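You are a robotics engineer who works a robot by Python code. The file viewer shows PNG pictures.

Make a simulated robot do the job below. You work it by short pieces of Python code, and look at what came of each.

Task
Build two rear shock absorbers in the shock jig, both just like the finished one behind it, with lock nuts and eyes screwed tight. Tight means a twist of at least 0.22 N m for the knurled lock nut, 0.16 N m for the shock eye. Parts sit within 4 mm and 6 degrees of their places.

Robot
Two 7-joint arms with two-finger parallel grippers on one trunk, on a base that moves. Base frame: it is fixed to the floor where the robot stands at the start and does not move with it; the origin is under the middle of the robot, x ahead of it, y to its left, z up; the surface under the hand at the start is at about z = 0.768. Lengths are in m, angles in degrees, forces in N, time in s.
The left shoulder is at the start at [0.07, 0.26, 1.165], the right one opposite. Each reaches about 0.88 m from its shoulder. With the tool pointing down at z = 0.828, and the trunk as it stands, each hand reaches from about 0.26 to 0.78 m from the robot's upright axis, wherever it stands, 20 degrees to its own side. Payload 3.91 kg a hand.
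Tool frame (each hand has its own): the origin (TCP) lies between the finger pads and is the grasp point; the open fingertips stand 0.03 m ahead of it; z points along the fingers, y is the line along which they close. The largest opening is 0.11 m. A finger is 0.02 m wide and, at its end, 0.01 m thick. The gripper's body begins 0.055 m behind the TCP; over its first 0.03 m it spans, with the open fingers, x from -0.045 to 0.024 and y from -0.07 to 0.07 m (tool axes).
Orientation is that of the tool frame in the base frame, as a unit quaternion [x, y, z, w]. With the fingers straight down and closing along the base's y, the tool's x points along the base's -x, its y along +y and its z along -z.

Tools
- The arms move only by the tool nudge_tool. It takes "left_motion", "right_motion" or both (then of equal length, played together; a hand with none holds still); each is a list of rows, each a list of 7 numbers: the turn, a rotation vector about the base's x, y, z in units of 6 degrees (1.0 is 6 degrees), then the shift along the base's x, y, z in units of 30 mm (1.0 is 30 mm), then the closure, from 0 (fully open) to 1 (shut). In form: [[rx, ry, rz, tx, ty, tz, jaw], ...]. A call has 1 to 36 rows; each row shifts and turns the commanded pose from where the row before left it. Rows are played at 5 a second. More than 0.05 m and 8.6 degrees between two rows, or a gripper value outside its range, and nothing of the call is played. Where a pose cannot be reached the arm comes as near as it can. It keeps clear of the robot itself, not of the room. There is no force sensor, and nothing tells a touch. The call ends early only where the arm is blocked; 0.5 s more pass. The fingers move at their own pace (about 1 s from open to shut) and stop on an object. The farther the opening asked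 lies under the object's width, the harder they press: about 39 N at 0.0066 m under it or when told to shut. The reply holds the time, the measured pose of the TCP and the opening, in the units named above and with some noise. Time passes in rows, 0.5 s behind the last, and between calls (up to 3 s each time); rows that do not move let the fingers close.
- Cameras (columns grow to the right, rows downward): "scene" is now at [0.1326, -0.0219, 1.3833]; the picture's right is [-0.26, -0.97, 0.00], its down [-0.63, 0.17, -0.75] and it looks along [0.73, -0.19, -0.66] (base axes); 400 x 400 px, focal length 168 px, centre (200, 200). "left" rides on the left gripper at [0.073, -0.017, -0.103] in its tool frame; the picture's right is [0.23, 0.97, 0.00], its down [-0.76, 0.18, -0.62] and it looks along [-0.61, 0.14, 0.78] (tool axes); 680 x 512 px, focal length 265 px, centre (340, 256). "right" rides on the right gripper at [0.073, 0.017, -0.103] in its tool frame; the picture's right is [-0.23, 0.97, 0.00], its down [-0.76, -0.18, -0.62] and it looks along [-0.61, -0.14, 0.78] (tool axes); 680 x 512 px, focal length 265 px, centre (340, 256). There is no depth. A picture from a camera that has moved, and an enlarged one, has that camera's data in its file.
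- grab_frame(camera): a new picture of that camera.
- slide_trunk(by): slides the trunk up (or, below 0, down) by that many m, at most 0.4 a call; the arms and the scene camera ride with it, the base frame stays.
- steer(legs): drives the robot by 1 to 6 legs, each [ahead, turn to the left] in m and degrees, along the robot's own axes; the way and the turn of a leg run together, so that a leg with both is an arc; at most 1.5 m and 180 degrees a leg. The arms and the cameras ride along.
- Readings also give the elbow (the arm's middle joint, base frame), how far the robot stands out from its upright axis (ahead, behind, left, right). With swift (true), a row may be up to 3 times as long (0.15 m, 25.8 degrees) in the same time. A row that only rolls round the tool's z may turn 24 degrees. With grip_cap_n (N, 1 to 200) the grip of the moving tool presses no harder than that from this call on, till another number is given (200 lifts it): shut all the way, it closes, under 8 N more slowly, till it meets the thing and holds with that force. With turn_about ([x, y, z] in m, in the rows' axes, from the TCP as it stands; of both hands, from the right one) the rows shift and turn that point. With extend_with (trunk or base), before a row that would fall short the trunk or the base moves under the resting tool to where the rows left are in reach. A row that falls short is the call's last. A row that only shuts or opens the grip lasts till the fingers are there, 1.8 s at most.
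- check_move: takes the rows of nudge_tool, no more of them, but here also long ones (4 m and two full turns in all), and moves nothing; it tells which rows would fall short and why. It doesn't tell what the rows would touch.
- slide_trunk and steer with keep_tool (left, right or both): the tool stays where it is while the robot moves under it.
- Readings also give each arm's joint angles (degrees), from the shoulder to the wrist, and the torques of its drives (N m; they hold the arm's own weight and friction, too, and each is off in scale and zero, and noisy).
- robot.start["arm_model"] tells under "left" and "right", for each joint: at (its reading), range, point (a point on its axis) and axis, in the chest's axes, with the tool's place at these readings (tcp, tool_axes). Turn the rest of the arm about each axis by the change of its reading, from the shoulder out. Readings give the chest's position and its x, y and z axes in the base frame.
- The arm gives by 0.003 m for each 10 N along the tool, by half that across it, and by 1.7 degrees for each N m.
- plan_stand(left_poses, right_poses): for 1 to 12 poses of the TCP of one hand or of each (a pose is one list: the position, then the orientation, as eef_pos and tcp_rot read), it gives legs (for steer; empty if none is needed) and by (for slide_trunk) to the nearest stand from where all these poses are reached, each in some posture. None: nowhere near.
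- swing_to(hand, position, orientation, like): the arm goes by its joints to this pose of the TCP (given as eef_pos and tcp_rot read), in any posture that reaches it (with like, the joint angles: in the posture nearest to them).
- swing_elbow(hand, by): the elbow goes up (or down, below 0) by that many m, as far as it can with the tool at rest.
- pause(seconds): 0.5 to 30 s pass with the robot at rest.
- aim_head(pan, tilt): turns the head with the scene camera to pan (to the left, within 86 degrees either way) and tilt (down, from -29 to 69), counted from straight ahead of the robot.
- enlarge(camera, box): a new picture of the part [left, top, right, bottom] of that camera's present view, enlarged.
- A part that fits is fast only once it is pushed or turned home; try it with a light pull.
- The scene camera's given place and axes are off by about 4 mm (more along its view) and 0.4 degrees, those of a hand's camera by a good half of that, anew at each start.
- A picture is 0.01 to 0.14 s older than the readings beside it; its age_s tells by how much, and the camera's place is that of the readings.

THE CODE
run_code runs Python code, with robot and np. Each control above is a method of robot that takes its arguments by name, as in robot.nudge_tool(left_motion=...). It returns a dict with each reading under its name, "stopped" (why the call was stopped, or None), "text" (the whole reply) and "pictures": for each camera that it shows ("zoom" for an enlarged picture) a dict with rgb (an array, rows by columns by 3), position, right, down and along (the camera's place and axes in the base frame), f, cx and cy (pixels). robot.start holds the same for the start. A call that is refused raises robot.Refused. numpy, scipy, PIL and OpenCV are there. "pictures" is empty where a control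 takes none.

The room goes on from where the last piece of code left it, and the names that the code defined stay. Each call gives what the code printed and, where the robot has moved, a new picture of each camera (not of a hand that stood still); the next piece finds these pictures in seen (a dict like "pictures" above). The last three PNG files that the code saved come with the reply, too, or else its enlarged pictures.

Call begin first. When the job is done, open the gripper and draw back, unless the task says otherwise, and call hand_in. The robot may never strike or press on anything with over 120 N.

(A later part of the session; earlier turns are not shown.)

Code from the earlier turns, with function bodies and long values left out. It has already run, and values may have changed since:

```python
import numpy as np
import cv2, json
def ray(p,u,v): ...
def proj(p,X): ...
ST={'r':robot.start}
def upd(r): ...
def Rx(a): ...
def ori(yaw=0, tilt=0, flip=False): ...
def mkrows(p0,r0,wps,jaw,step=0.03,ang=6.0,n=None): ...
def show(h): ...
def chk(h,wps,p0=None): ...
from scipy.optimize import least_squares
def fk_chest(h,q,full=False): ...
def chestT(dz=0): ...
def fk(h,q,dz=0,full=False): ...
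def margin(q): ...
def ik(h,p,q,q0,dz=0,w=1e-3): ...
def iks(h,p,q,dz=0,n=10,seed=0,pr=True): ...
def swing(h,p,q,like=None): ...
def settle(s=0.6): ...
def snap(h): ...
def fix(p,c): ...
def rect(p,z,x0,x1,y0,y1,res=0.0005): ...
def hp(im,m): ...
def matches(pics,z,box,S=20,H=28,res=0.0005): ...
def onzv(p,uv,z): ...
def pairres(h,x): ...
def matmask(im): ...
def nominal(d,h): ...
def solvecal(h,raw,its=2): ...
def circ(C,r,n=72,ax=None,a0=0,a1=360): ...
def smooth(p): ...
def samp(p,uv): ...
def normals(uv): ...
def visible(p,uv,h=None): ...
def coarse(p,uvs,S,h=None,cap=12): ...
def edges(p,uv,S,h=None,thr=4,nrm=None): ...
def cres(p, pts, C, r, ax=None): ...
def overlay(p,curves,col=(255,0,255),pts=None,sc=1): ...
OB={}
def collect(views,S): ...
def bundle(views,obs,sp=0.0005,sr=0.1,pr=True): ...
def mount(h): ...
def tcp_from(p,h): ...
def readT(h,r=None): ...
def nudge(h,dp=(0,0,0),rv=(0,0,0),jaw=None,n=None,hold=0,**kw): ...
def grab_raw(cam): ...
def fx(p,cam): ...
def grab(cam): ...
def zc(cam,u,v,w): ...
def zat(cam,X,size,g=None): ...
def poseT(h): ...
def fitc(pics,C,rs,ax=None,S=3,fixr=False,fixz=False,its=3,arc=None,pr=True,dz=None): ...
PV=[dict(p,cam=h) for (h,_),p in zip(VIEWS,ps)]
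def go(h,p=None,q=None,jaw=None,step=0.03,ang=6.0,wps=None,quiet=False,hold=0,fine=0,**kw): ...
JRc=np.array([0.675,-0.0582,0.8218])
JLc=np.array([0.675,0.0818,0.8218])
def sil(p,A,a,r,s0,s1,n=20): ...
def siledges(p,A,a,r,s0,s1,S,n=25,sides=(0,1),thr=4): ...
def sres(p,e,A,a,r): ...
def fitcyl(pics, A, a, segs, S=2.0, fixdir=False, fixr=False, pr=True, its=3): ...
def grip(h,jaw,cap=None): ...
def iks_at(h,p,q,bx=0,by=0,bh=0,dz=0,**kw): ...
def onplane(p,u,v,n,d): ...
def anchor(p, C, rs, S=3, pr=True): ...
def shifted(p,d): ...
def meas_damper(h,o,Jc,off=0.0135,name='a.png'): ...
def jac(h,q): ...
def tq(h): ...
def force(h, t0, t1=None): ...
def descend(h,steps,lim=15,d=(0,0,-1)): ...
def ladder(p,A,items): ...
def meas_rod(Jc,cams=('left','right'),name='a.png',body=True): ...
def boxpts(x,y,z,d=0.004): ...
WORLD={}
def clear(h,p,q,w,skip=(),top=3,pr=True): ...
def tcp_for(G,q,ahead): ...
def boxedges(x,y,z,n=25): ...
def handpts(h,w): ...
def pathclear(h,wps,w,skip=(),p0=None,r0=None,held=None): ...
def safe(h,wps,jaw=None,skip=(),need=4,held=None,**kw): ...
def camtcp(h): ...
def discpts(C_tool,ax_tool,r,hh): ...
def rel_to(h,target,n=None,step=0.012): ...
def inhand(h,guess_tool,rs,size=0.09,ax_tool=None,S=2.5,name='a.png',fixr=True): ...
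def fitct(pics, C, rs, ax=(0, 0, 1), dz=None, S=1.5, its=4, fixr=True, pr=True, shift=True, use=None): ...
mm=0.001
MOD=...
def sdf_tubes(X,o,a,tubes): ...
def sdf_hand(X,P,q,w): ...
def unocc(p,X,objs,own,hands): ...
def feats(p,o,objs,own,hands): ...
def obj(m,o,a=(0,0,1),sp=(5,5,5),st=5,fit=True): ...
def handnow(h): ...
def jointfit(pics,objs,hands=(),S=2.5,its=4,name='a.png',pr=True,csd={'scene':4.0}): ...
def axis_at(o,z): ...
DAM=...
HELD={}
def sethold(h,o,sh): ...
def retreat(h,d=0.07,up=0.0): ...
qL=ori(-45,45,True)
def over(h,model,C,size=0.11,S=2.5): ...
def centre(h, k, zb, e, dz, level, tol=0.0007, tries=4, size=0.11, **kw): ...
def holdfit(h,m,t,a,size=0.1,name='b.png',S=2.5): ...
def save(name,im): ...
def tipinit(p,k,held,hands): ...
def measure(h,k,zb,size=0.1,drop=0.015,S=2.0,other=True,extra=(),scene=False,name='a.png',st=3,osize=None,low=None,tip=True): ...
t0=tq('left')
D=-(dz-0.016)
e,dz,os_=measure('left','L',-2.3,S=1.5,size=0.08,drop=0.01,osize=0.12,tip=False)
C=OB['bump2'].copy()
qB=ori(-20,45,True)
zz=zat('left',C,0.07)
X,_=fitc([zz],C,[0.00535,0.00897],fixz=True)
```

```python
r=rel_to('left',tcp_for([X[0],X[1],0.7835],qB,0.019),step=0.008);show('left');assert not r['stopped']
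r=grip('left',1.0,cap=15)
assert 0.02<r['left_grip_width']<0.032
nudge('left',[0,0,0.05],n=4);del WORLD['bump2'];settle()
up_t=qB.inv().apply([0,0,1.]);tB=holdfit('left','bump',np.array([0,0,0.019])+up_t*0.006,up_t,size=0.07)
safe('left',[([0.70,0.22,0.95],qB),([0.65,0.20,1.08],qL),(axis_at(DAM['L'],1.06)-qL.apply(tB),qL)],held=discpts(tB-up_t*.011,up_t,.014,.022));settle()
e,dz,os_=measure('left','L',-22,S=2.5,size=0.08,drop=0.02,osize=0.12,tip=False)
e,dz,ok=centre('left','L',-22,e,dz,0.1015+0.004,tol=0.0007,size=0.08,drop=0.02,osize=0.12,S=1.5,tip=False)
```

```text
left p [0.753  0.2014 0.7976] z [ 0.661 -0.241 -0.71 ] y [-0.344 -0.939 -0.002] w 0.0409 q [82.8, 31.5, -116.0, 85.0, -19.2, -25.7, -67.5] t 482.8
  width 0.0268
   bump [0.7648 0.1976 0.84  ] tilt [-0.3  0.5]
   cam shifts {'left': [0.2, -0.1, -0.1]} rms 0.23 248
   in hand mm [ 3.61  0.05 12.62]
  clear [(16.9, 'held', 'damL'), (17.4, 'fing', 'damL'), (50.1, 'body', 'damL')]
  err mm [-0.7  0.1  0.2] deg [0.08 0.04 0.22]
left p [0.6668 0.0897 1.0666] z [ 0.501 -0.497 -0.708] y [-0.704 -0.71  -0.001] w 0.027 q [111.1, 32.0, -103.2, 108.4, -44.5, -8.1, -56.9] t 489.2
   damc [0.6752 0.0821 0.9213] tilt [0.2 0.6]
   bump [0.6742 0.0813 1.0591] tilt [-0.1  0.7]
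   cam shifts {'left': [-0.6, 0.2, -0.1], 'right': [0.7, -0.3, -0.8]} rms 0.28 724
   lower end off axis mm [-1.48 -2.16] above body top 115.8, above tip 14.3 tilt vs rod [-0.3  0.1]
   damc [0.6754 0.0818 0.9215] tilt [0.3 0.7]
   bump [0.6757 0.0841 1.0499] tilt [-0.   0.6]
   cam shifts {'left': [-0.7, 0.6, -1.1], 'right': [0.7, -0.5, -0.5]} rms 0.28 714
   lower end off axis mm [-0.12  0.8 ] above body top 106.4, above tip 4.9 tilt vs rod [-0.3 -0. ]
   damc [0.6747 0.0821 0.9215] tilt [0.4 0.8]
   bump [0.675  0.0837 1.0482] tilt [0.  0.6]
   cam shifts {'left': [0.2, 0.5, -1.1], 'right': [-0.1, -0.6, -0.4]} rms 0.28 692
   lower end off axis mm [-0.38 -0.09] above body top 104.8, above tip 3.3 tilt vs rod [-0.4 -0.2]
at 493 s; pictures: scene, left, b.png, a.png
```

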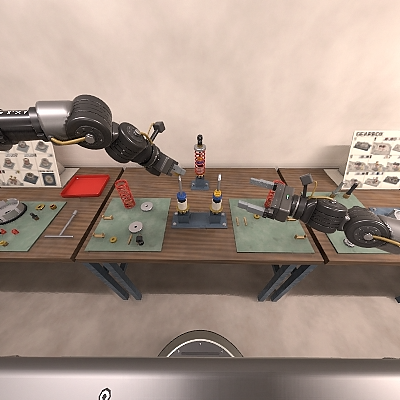

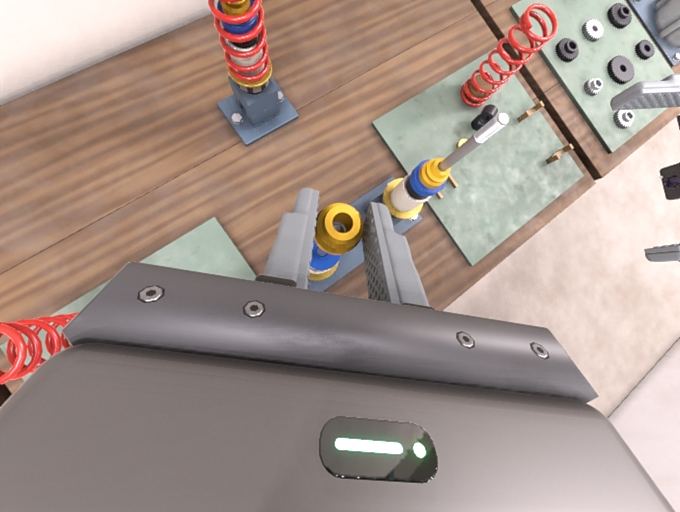

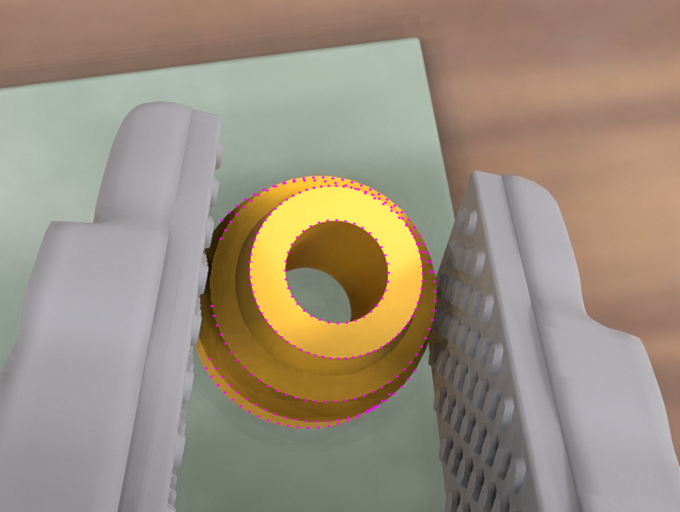

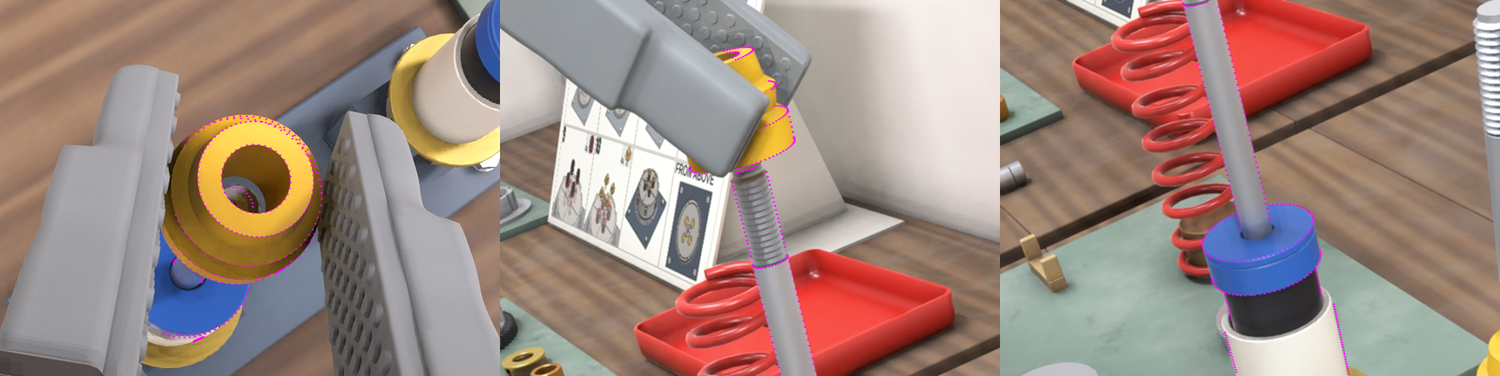

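```python
t0=tq('left');nudge('left',[0.0002,0,-0.012],n=5);print(force('left',t0)[:3])
e,dz,os_=measure('left','L',-22,S=1.5,size=0.08,drop=0.02,osize=0.12,name='b.png',tip=False)
assert dz<0.097 and np.linalg.norm(e[:2])<0.001
D=-(dz-0.0055)
for i in range(4):
    nudge('left',[-0.0001,-0.0004,D/4],n=5);F=force('left',t0)[:3];print(F,poseT('left')[0])
    assert abs(F[2])<8
grip('left',0.55);retreat('left');WORLD['damL'].append((.675,.082,.014,.947))
safe('left',[([0.62,0.22,1.02],ori(-40,75,True))],quiet=True);settle()
os_,sh=jointfit([zat('right',[0.675,0.082,0.935],0.13),zat('left',[0.675,0.082,0.935],0.13)],[DAM['L'],obj('bump',[0.675,0.082,0.9465],sp=(1,1,3))],hands=[handnow('right'),handnow('left')])
```

```text
[-0.3671  0.7227 -0.5305]
   damc [0.6751 0.0822 0.9214] tilt [0.4 0.7]
   bump [0.6755 0.0828 1.0365] tilt [-0.   0.6]
   cam shifts {'left': [-0.6, 0.0, -0.8], 'right': [0.6, -0.1, -0.5]} rms 0.28 699
   lower end off axis mm [-0.29 -0.76] above body top 93.1, above tip -8.4 tilt vs rod [-0.4 -0.1]
[-1.211   1.4829 -0.5238] [0.6688 0.0902 1.0231]
[-3.4925  2.2976  0.2029] [0.6695 0.0907 1.0005]
[-3.5614  1.9803  0.5002] [0.6675 0.0903 0.9778]
[-4.4316  2.37    0.5324] [0.6677 0.089  0.9551]
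  width 0.0503
  clear [(39.4, 'fing', 'damL'), (101.1, 'body', 'damL'), (208.9, 'wrist', 'damL')]
   damc [0.675  0.082  0.9215] tilt [0.5 0.2]
   bump [0.6758 0.0821 0.9466] tilt [0.  0.3]
   cam shifts {'left': [-1.3, 0.5, -1.4], 'right': [0.7, -0.5, -0.2]} rms 0.29 499
at 505 s; pictures: scene, left, b.png, a.png
```

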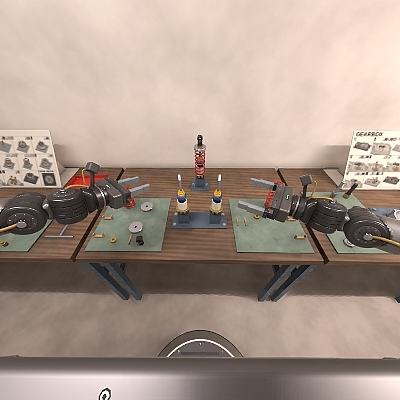

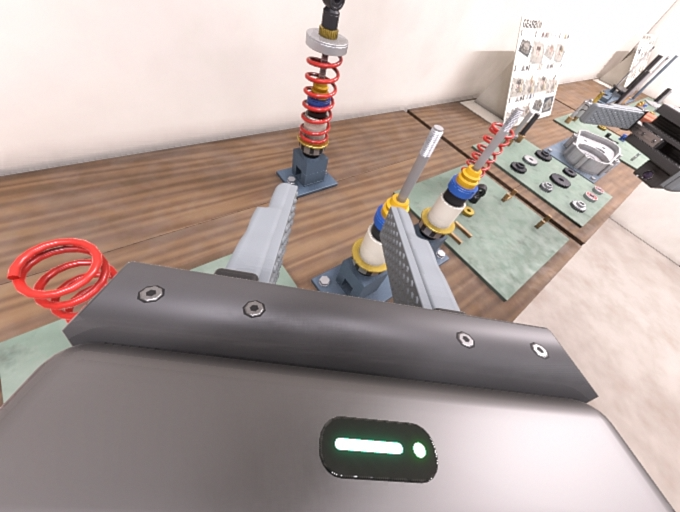

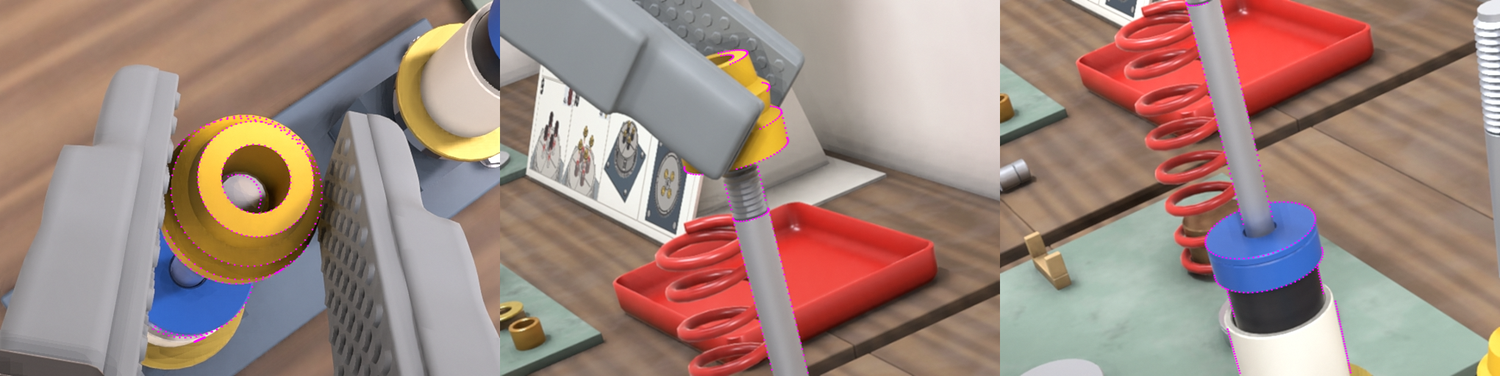

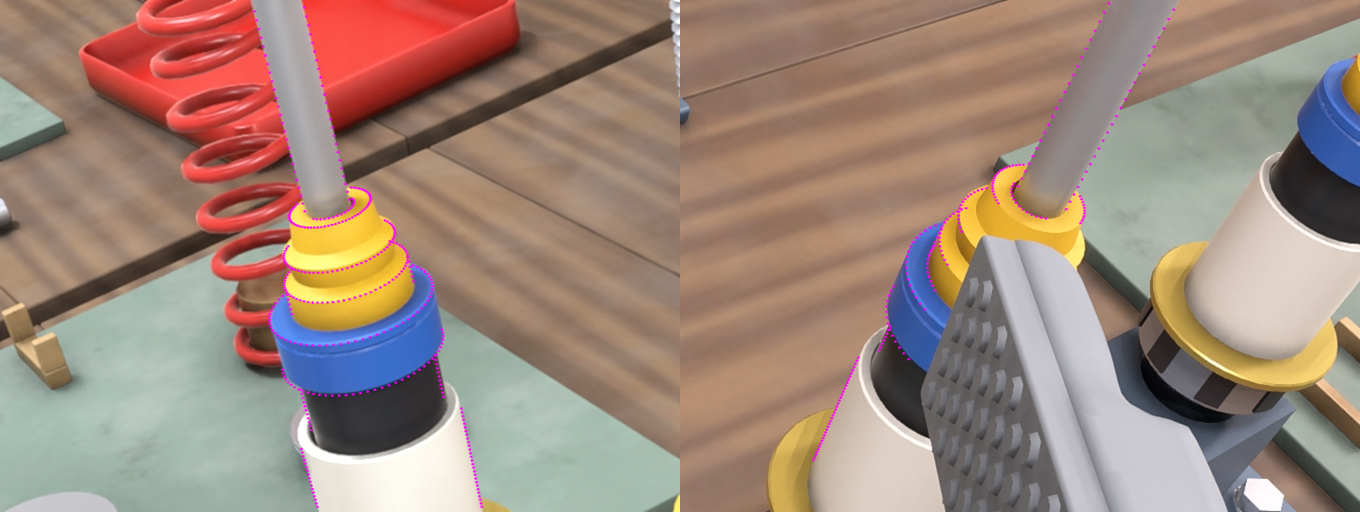

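```python
safe('left',[([0.60,0.27,0.90],ori(0,85,True))],jaw=0.0,quiet=True)
safe('right',[([0.60,-0.25,0.90],ori(0,85,True))],quiet=True);settle()
SL=zat('left',[0.76,0.357,0.84],0.24);SR=zat('right',[0.762,-0.335,0.84],0.24)
SL2=zat('right',[0.76,0.357,0.84],0.24);SS=zat('scene',[0.76,0.357,0.84],0.2);SS2=zat('scene',[0.762,-0.335,0.84],0.2)
save('a.png',np.hstack([SL['rgb'],SR['rgb']]));save('b.png',np.hstack([SS['rgb'],SS2['rgb'],zat('scene',[0.9266,0.011,0.92],0.2)['rgb']]))
```

```text
clear [(45.0, 'body', 'eyeL'), (92.0, 'body', 'mat'), (110.0, 'fing', 'sprL')]
  clear [(92.0, 'body', 'mat'), (109.4, 'fing', 'damR'), (199.3, 'cam', 'mat')]
at 511 s; pictures: scene, right, left, a.png, b.png
```

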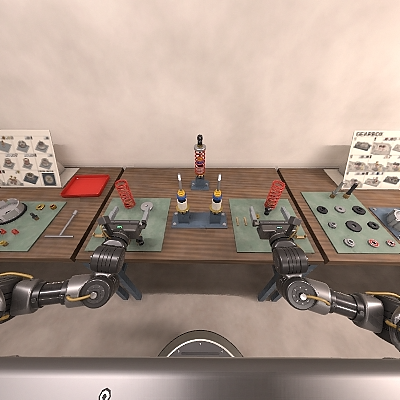

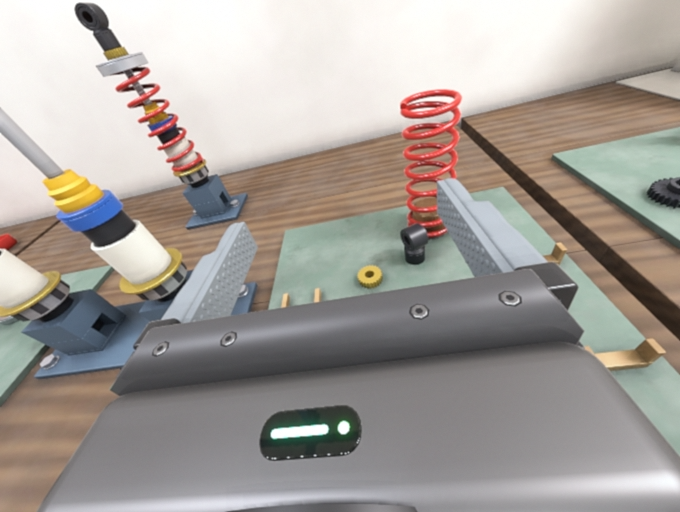

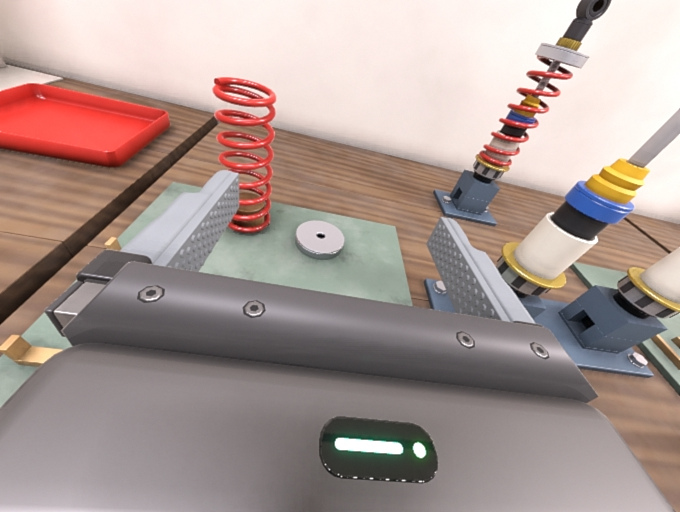

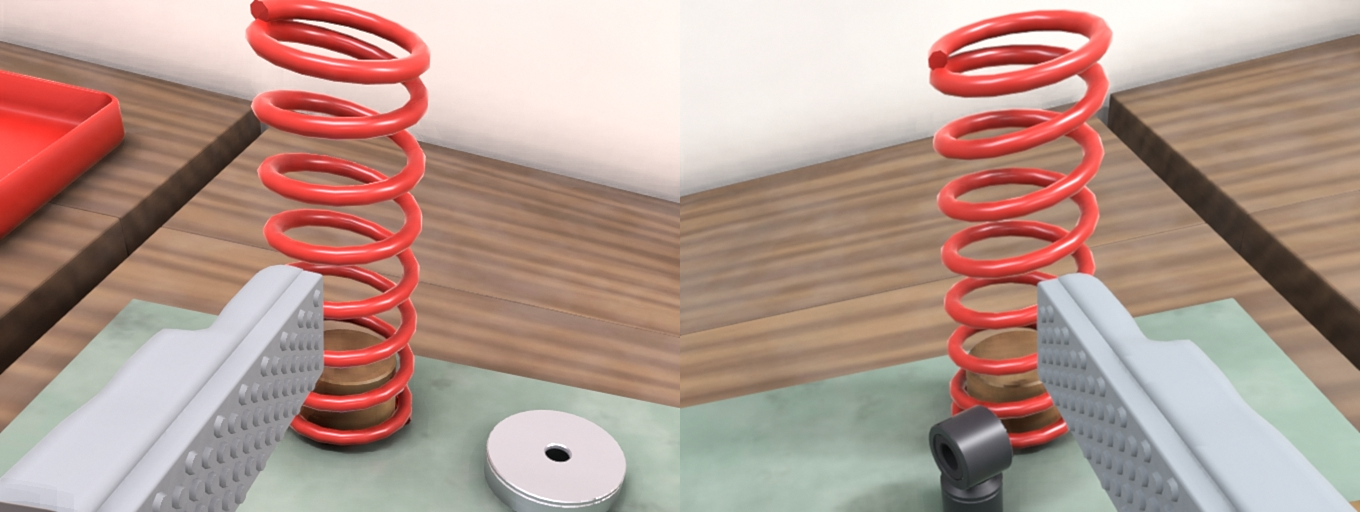

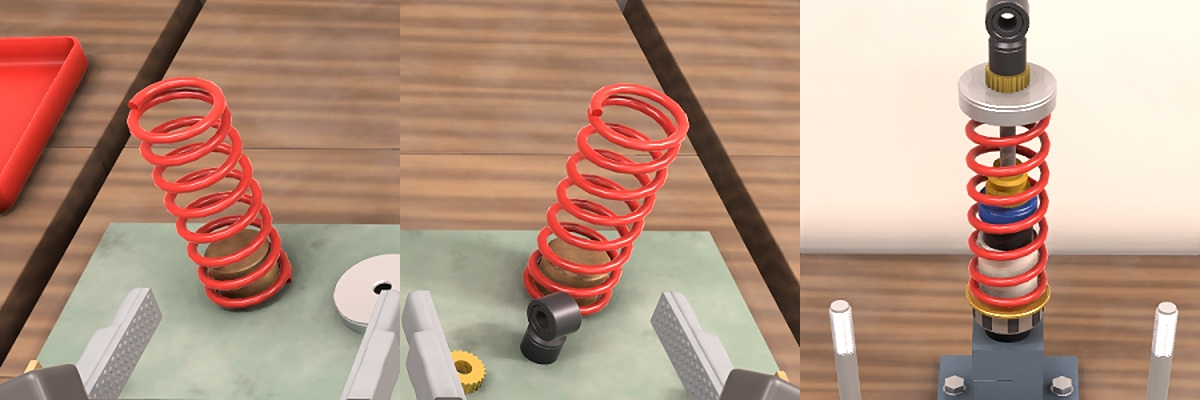

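```python
def redmask(p):
    f=smooth(p);return (f[...,0]>1.75*f[...,1]+8)&(f[...,0]>1.6*f[...,2])&(f[...,0]>60)&(f[...,1]<1.22*f[...,2]+10)
def latax(p,uv,A,a):
    d=p['along']+np.outer((uv[:,0]-p['cx'])/p['f'],p['right'])+np.outer((uv[:,1]-p['cy'])/p['f'],p['down']);d/=np.linalg.norm(d,axis=1,keepdims=True)
    n=np.cross(d,a);n/=np.linalg.norm(n,axis=1,keepdims=True);w=p['position']-A
    b=d@a;s=((w@a)-b*(d@w))/(1-b*b);return n@w,s
def springpts(p,A,a,s0,s1,Ro,band,hands=()):
    v,u=np.nonzero(redmask(p));uv=np.c_[u,v]+0.5;l,s=latax(p,uv,A,a);out=[]
    for sg in(1,-1):
        m=(sg*l>Ro-band-0.001)&(sg*l<Ro+band)&(s>s0)&(s<s1);U,Lm,Sm=uv[m],sg*l[m],s[m]
        for k in range(12):
            if not len(U): break
            i=Lm.argmax();near=(np.abs(Sm-Sm[i])<0.004)&(Lm>Lm[i]-0.00015)
            pt=U[near].mean(0);keep=np.abs(Sm-Sm[i])>0.012
            ok=Lm[i]<Ro+band-0.0003 and Lm[i]>Ro-band and visible(p,pt[None])[0]
            if ok and hands:
                o,d=ray(p,*pt);X=o+d*((A+a*Sm[i]-o)@d);Y=X+np.outer(np.arange(0,0.2,0.002),-d)
                ok=all((sdf_hand(Y,*hd)>0.0015).all() for hd in hands)
            if ok: out.append((*pt,sg))
            U,Lm,Sm=U[keep],Lm[keep],Sm[keep]
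    return np.array(out).reshape(-1,3)
def fitspring(pics,A,a=(0,0,1),s0=0.003,s1=0.14,Ro=0.0255,fixr=False,band=0.005,hands=(),name='a.png',st=3):
    A=np.array(A,float);a=np.array(a,float);A0=A.copy();a0=a.copy()
    for it in range(3):
        ob=[(p,springpts(p,A,a,s0,s1,Ro,band if it==0 else 0.002,hands)) for p in pics]
        def un(x): aa=np.r_[x[2:4],1.];return np.r_[x[:2],A[2]],aa/np.linalg.norm(aa),x[4]
        def f(x):
            A_,a_,r_=un(x)
            r=np.concatenate([(latax(p,e[:,:2],A_,a_)[0]*e[:,2]-r_)*1000 for p,e in ob if len(e)])
            return np.r_[r,(r_-Ro)*(1e6 if fixr else 1),(A_-A0)[:2]*30,(a_-a0)[:2]/np.radians(st)*0.2]
        s=least_squares(f,np.r_[A[:2],a[:2]/a[2],Ro],loss='cauchy' if it else 'soft_l1',f_scale=0.3,x_scale=0.001);A,a,Ro=un(s.x)
    print('   spring',A,'tilt',np.degrees(a[:2]).round(2),'OD %.1f'%(Ro*2000),'n',[len(e) for p,e in ob],'med %.2f'%np.median(np.abs(s.fun)))
    if name:
        ims=[]
        for p,e in ob:
            im=overlay(p,sil(p,A,a,Ro,s0,s1,40)+[circ(A,Ro,ax=a,n=40)],col=(0,0,255))
            for u in e: cv2.circle(im,(int(u[0]),int(u[1])),3,(0,255,255),1)
            ims.append(im if im.shape[0]==512 else cv2.resize(im,(512,512)))
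        save(name,np.hstack(ims))
    return A,a,Ro
SPL=fitspring([SL,PV[7]],[0.760,0.357,0.768],name='b.png');SPR=fitspring([SR,PV[1],PV[3]],[0.762,-0.335,0.768])
print(onplane(SR,258,60,[1,0,0],0.745),onplane(SR,370,12,[1,0,0],0.785),onplane(SL,330,3,[1,0,0],0.783))
```

```text
spring [0.7646 0.3574 0.768 ] tilt [-0.6  -0.15] OD 52.0 n [13, 13] med 0.09
   spring [ 0.7613 -0.3345  0.768 ] tilt [-0.08  0.08] OD 51.3 n [13, 14, 15] med 0.15
[ 0.745  -0.3077  0.9147] [ 0.785  -0.3496  0.9086] [0.783  0.3654 0.9114]
at 511 s; pictures: b.png, a.png
```

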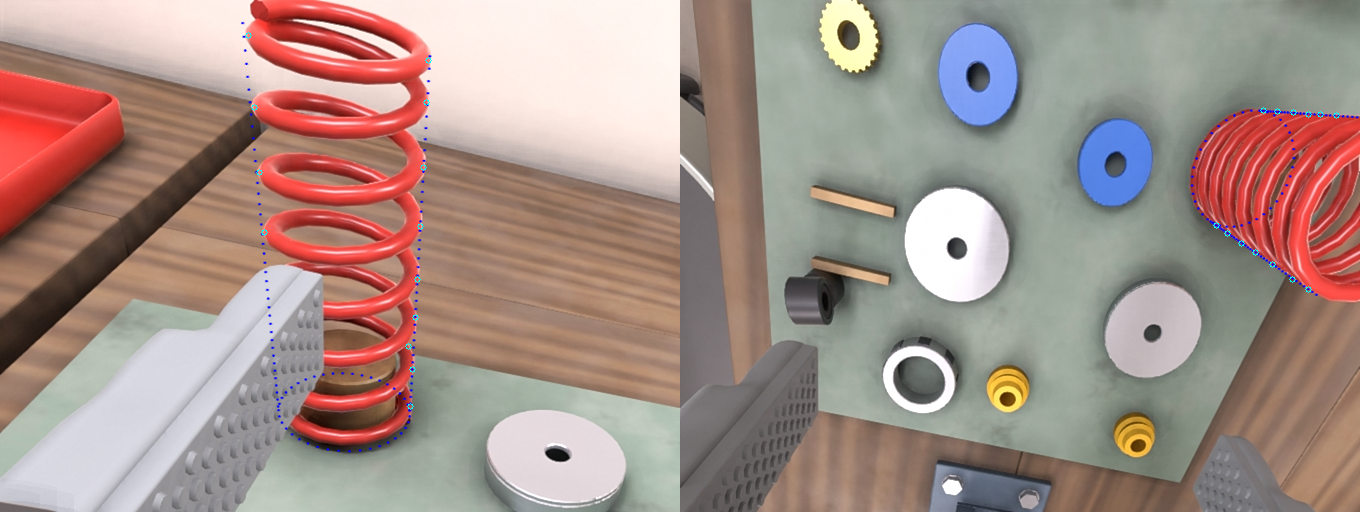

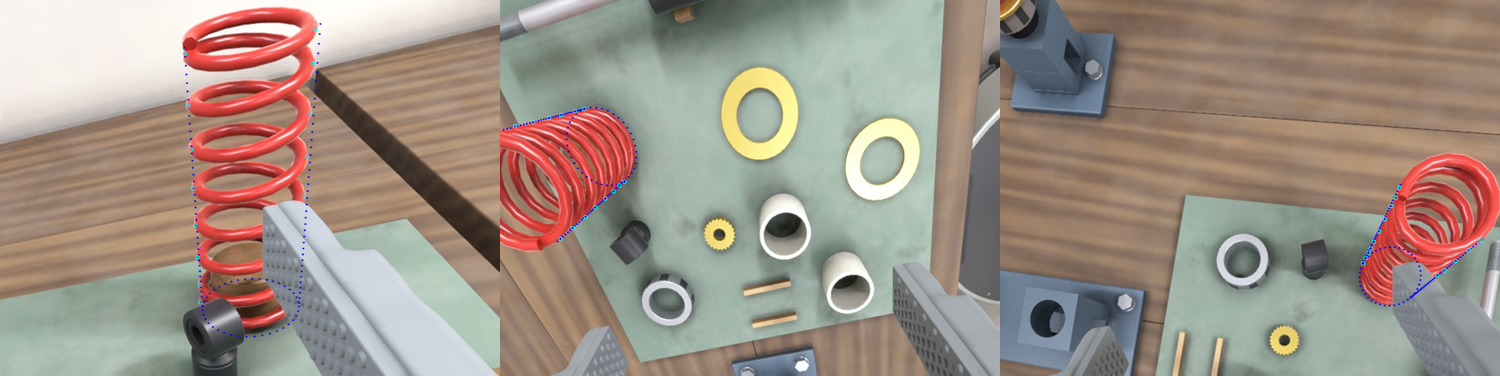

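```python
WORLD['sprL']=[(0.7635,0.357,.026,0.915)];WORLD['sprR']=[(0.761,-0.3345,.026,0.915)]
print(ST['r']['trunk travel left (down, up)'],chestT()[0])
for dz in(0,0.1):
  for name,p,q in [('pick',[0.761,-0.3345,0.897],ori(0,0,True)),('over',[0.675,-0.06,1.17],ori(45,0,True)),('down',[0.675,-0.06,0.98],ori(45,0,True))]:
    print(dz,name);iks('right',p,q,dz=dz,n=8)
for bx in(0.05,):
  for name,p,q in [('pick',[0.761,-0.3345,0.897],ori(0,0,True)),('over',[0.675,-0.06,1.17],ori(45,0,True))]:
    print(bx,name);iks_at('right',p,q,bx=bx,dz=0.08,n=8)
```

```text
[-0.674, 0.266] [0.0627 0.0004 1.1634]
0 pick
    [  99.   12. -139.   36.  -65.   42.  -60.] margin 8.0 elbow [ 0.51 -0.32  1.2 ]
    [  76.   13.    9.   15.  -77.  -95. -118.] margin 7.0 elbow [ 0.5  -0.35  1.11]
0 over
    [ 134.  -12. -146.   57.  -56.   70.  -67.] margin 1.0 elbow [ 0.41 -0.16  1.4 ]
0 down
    [ 114.   -2. -126.   68.  -64.   35.  -64.] margin 20.0 elbow [ 0.49 -0.22  1.3 ]
0.1 pick
    [  64.   12.    2.   23.  -57.  -86. -135.] margin 21.0 elbow [ 0.48 -0.34  1.13]
    [  87.   10. -144.   28.  -54.   44.  -55.] margin 3.0 elbow [ 0.51 -0.3   1.22]
0.1 over
    [ 124.   -5. -131.   65.  -64.   49.  -66.] margin 16.0 elbow [ 0.46 -0.2   1.46]
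0.1 down
    [ 101.   -2. -122.   65.  -65.   23.  -66.] margin 19.0 elbow [ 0.51 -0.22  1.32]
0.05 pick
    [  92.   25. -120.   56.  -66.   18.  -55.] margin 18.0 elbow [ 0.49 -0.39  1.24]
0.05 over
    [ 129.    0. -124.   80.  -63.   44.  -56.] margin 21.0 elbow [ 0.44 -0.23  1.47]
at 511 s; pictures: none, as the robot has not moved
```

```python
r=upd(robot.slide_trunk(by=0.08));r=upd(robot.steer(legs=[[0.05,0]]));print(r['robot x, y, heading'],chestT()[0]);show('left');show('right')
q=ori(0,0,True)
safe('right',[([0.66,-0.28,1.03],ori(20,55,True)),([0.73,-0.32,1.01],ori(10,10,True)),([0.761,-0.3345,0.975],q)],jaw=0.36)
safe('left',[([0.58,0.19,1.02],ori(-55,85,True))]);settle()
zr=zat('right',[0.761,-0.3345,0.87],0.16);zl=zat('left',[0.761,-0.3345,0.84],0.24)
A,a,Ro=fitspring([zr,SR,zl],SPR[0],Ro=0.0257,fixr=True,hands=[handnow('right')])
```

```text
[0.1062, -0.0302, -15.5] [0.1105 0.0022 1.2438]
left p [0.6482 0.2689 0.9794] z [ 0.996  0.001 -0.087] y [ 0.    -1.    -0.005] w 0.1096 q [35.5, 44.0, -88.2, 124.4, 79.7, -40.8, -167.1] t 513.8
right p [ 0.6496 -0.2487  0.9807] z [ 0.996  0.004 -0.086] y [ 0.004 -1.    -0.001] w 0.1097 q [25.5, 40.2, -73.2, 125.1, 72.2, -39.8, -171.9] t 513.8
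  clear [(31.4, 'fing', 'sprR'), (185.7, 'body', 'mat'), (297.3, 'cam', 'mat')]
  err mm [ 0.5 -0.1 -2.9] deg [-0.02  0.33 -0.17]
right p [ 0.7615 -0.3346  0.9721] z [-0.006 -0.    -1.   ] y [-0.003 -1.     0.   ] w 0.0702 q [99.1, 25.6, -117.8, 58.3, -74.0, 19.5, -56.0] t 517.7
  clear [(87.5, 'fing', 'sprL'), (97.4, 'fing', 'damL'), (175.4, 'body', 'mat')]
  err mm [-1.1  0.3 -1.1] deg [ 0.13  0.13 -0.04]
left p [0.5789 0.1903 1.0189] z [ 0.571 -0.816 -0.09 ] y [-0.82  -0.573  0.001] w 0.1096 q [55.7, 66.1, -96.8, 127.0, 19.8, -1.9, -123.1] t 520.1
   spring [ 0.7618 -0.3341  0.768 ] tilt [ 0.12 -0.05] OD 51.4 n [16, 13, 7] med 0.20
at 521 s; pictures: scene, right, left, a.png
```

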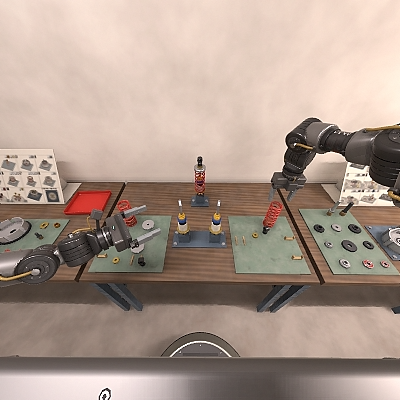

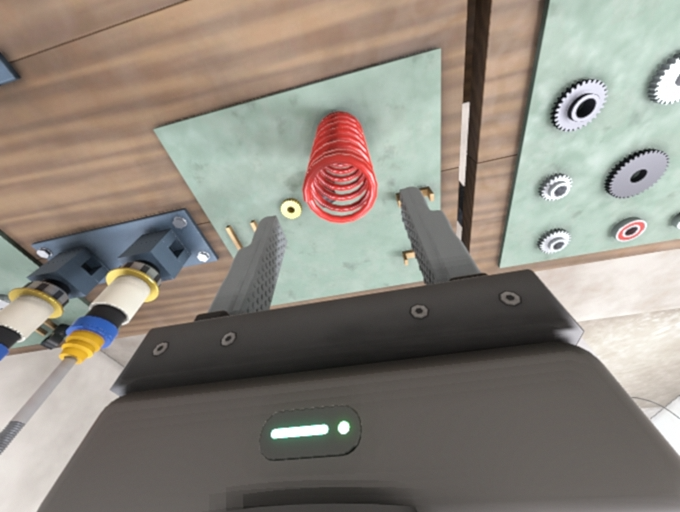

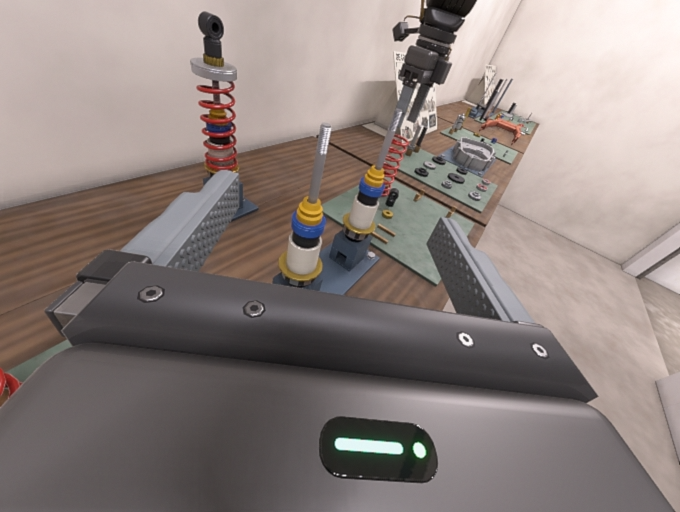

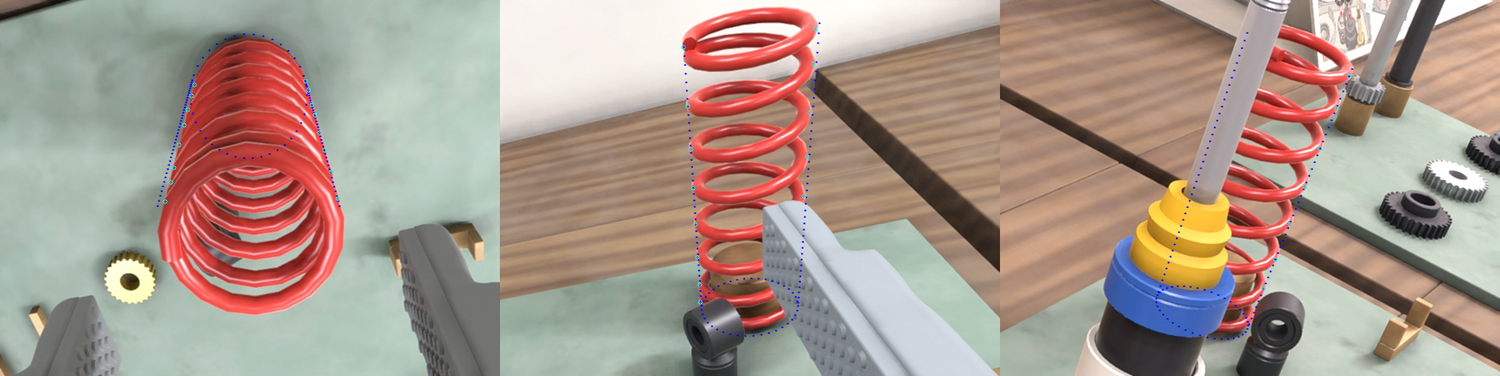

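```python
go('right',[0.7615,-0.3343,0.897],q,step=0.012)
r=grip('right',1.0,cap=25)
assert 0.045<r['right_grip_width']<0.055
P0=poseT('right')[0];t0=tq('right')
nudge('right',[0,0,0.02],n=4);print(force('right',t0)[:3]);nudge('right',[0,0,0.06],n=5);del WORLD['sprR']
Ls=P0[2]-0.7675;print('spring bottom below tcp',Ls)
heldS=discpts([0,0,Ls-0.073],[0,0,1],.026,.146);qS=ori(40,0,True)
safe('right',[([0.74,-0.30,1.04+Ls],q),([0.675,-0.060,1.038+Ls],qS)],held=heldS);settle()
def meas_spring(h,k,Ls,name='a.png',band=0.005):
    o='left' if h=='right' else 'right';P,q=camtcp(h);B=P+q.apply(HELD[h]['t']);a=q.apply(HELD[h]['a']);hands=[handnow(h)]
    pics=[zat(h,B+a*0.07,0.15),zat(o,B+a*0.05,0.22),zat('scene',B+a*0.05,0.22)]
    rod=[zat(o,axis_at(DAM[k],0.96),0.2),zat('scene',axis_at(DAM[k],0.96),0.2)]
    return pics,rod,B,a,hands
HELD['right']=dict(m='spr',t=np.array([0,0,Ls]),a=np.array([0,0,-1.]))
pics,rod,B,a,hands=meas_spring('right','R',Ls)
A,a,Ro=fitspring(pics[:2],B,a,Ro=0.0257,fixr=True,hands=hands)
os_,sh=jointfit(rod,[DAM['R']],hands=hands,name='b.png')
```

```text
err mm [ 1.5 -0.2  1.9] deg [-0.07 -0.08 -0.25]
right p [ 0.763  -0.3345  0.8989] z [ 0.001 -0.001 -1.   ] y [-0.004 -1.     0.001] w 0.0702 q [92.4, 24.3, -120.9, 55.6, -65.7, 18.0, -54.8] t 522.4
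  width 0.0522
[-1.1963  0.5809  1.9297]
spring bottom below tcp 0.1314394646031477
  clear [(15.4, 'held', 'damR'), (53.9, 'held', 'eyeR'), (281.2, 'body', 'mat')]
  err mm [-1.2 -1.5 -0.2] deg [0.4  0.25 0.06]
right p [ 0.6738 -0.0615  1.1692] z [-0.004  0.007 -1.   ] y [ 0.644 -0.765 -0.008] w 0.0522 q [126.3, 2.1, -118.7, 79.2, -70.3, 40.7, -54.7] t 530.2
   spring [ 0.6717 -0.0623  1.0375] tilt [-0.05 -0.47] OD 51.4 n [12, 6] med 0.10
   damc [ 0.6756 -0.0619  0.9208] tilt [ 0.1 -0.6]
   cam shifts {'left': [0.1, 0.4, 0.5], 'scene': [-1.6, 1.7, 1.4]} rms 0.43 549
at 531 s; pictures: scene, right, a.png, b.png
```

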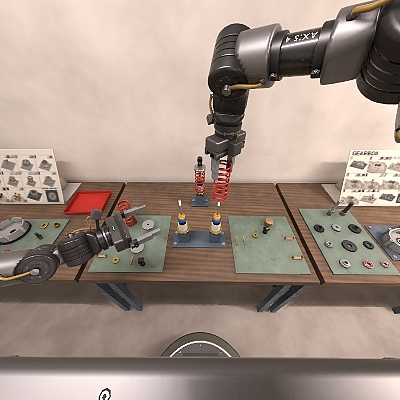

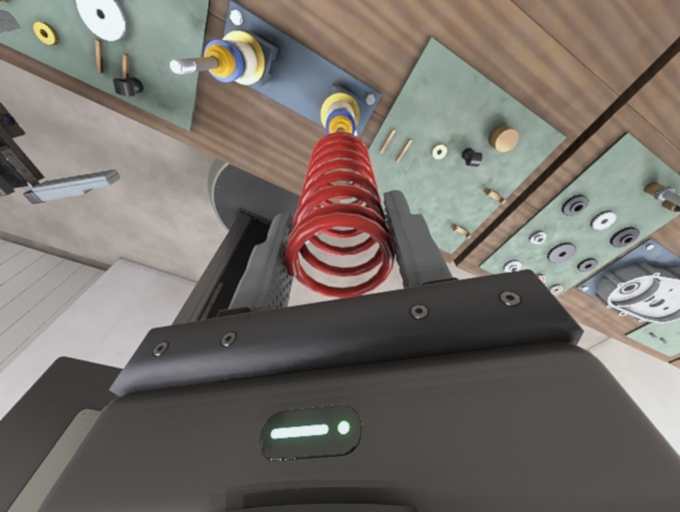

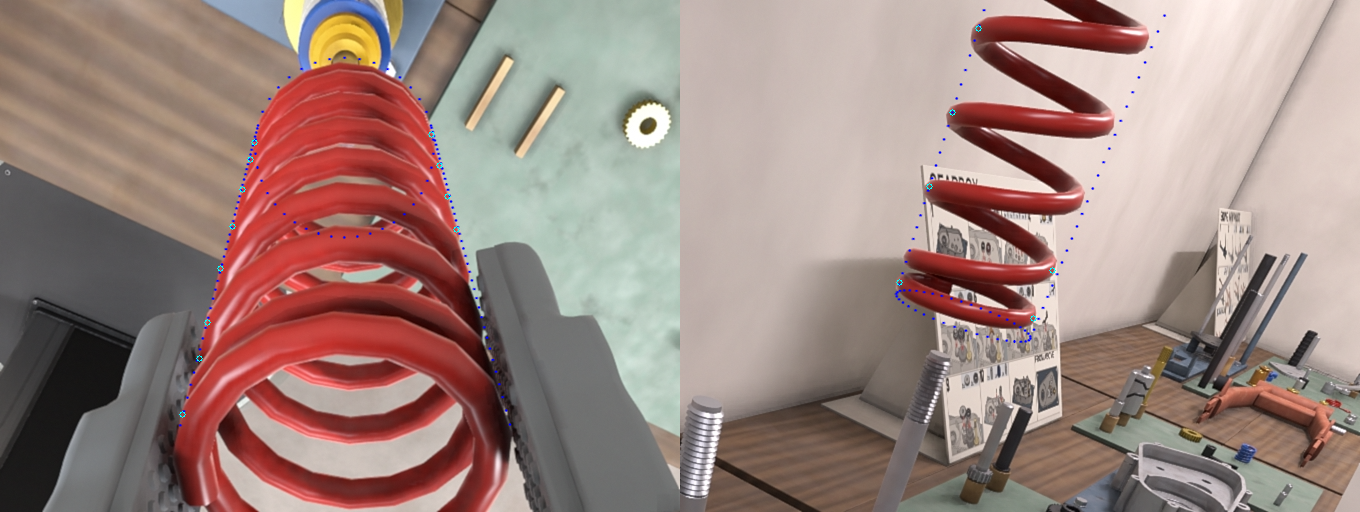

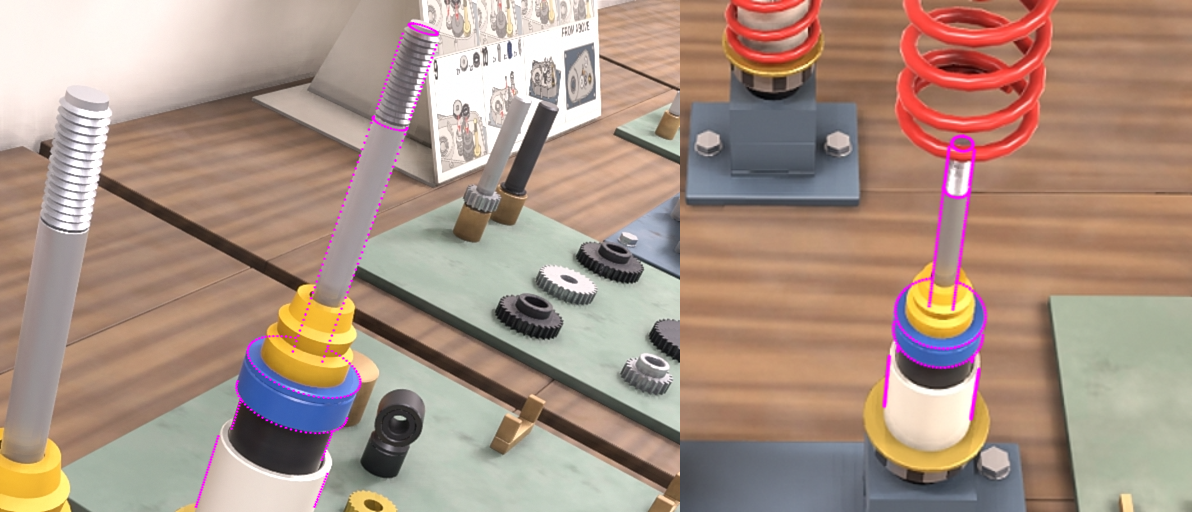

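```python
MOD['damb']=dict(tubes=MOD['damc']['tubes']+[(0,13.9,3,10),(0,11.5,10,19),(0,9,19,25.2)],circ=[(18.55,2.6),(18.6,-9.9),(4.9,77.5),(3.9,101.5),(8.97,25.2),(27.58,-68.5)],sil=[(15.75,-26,-13),(4.9,28,76),(4.7,80,99),(19.2,-66,-30),(18.6,-9,0)])
for k in 'RL': DAM[k]['m']='damb'
def spring_off(h,k,own=True):
    o='left' if h=='right' else 'right';P,q=camtcp(h);B=P+q.apply(HELD[h]['t']);a=q.apply(HELD[h]['a']);hands=[handnow(h)]
    zc_=max(0.92,min(B[2]+0.01,0.96));pics=[zat(o,axis_at(DAM[k],zc_),0.24),zat('scene',axis_at(DAM[k],zc_),0.2)]
    os_,sh=jointfit(pics,[DAM[k]],hands=hands,name='b.png');DAM[k]['o'][:2]=os_[0]['o'][:2];DAM[k]['a']=os_[0]['a']
    ps=[shifted(p,sh[p['cam']]) for p in pics]
    A,a,Ro=fitspring(ps,B,a,s1=0.09,Ro=0.0255,hands=hands)
    e=A-axis_at(os_[0],A[2]);print('   foot off axis mm',(e[:2]*1000).round(2),'z',A[2].round(4),'tilt vs rod',np.degrees(a-os_[0]['a'])[:2].round(2));return e,A,a
nudge('right',[0.0035,0.001,-0.082],n=8);settle()
e,A,a=spring_off('right','R')
```

```text
damb [ 0.6755 -0.0615  0.9211] tilt [ 0.3 -0.6]
   cam shifts {'left': [0.1, 0.3, -0.6], 'scene': [-2.0, 2.0, 2.6]} rms 0.48 689
   spring [ 0.6767 -0.0575  0.9538] tilt [ 0.42 -0.77] OD 50.1 n [10, 9] med 0.11
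   foot off axis mm [0.98 4.38] z 0.9538 tilt vs rod [ 0.08 -0.12]
at 533 s; pictures: scene, right, b.png, a.png
```

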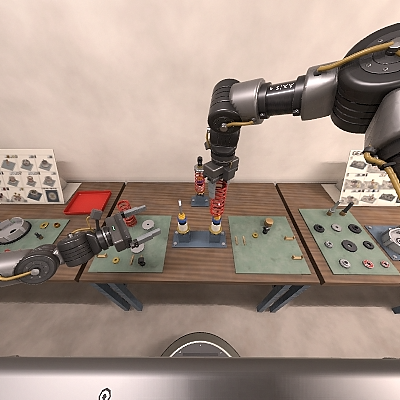

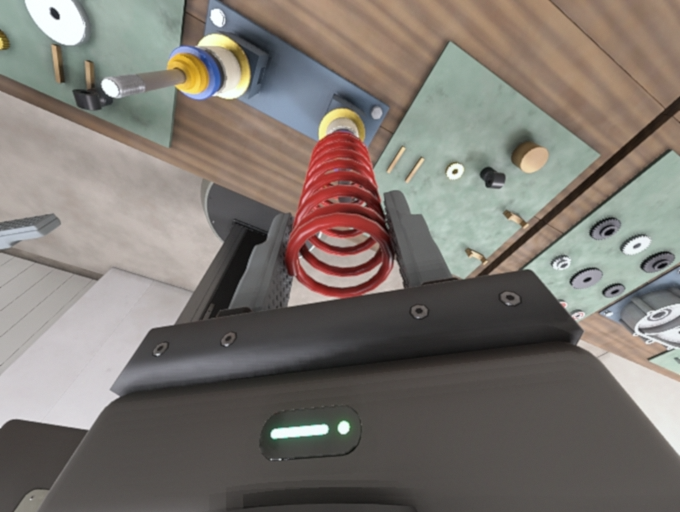

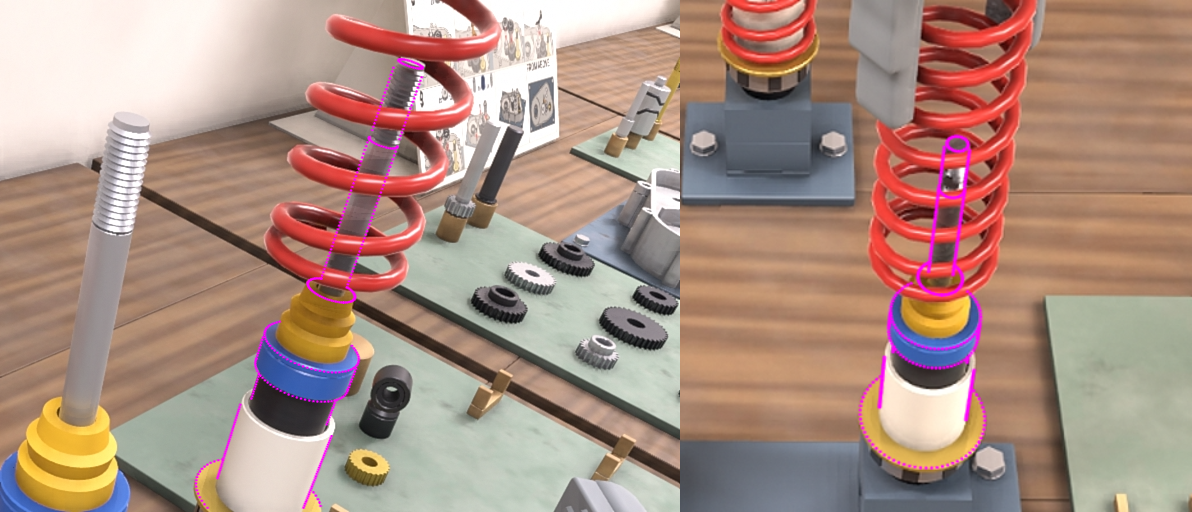

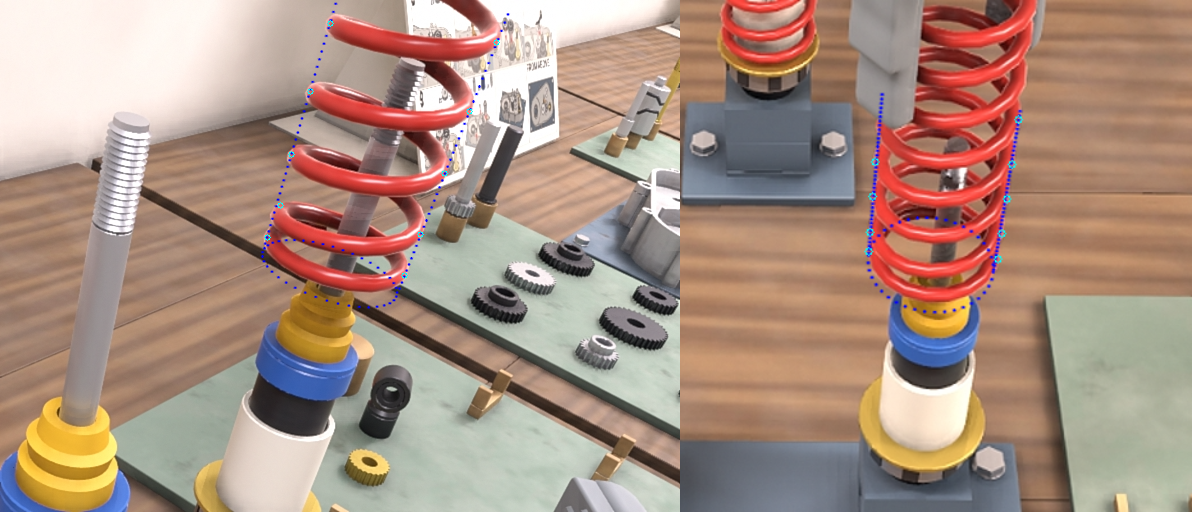

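```python
nudge('right',[-0.001,-0.004,-0.008],n=3);nudge('right',[0,0,-0.014],n=3);settle()
e,A,a=spring_off('right','R')
```

```text
damb [ 0.6756 -0.0622  0.9211] tilt [ 0.3 -0.7]
   cam shifts {'left': [0.1, 0.1, -0.5], 'scene': [-3.0, 1.5, 3.4]} rms 0.47 686
   spring [ 0.676  -0.0635  0.9337] tilt [ 0.54 -0.26] OD 50.8 n [9, 9] med 0.11
   foot off axis mm [ 0.28 -1.17] z 0.9337 tilt vs rod [0.24 0.39]
at 536 s; pictures: scene, right, b.png, a.png
```

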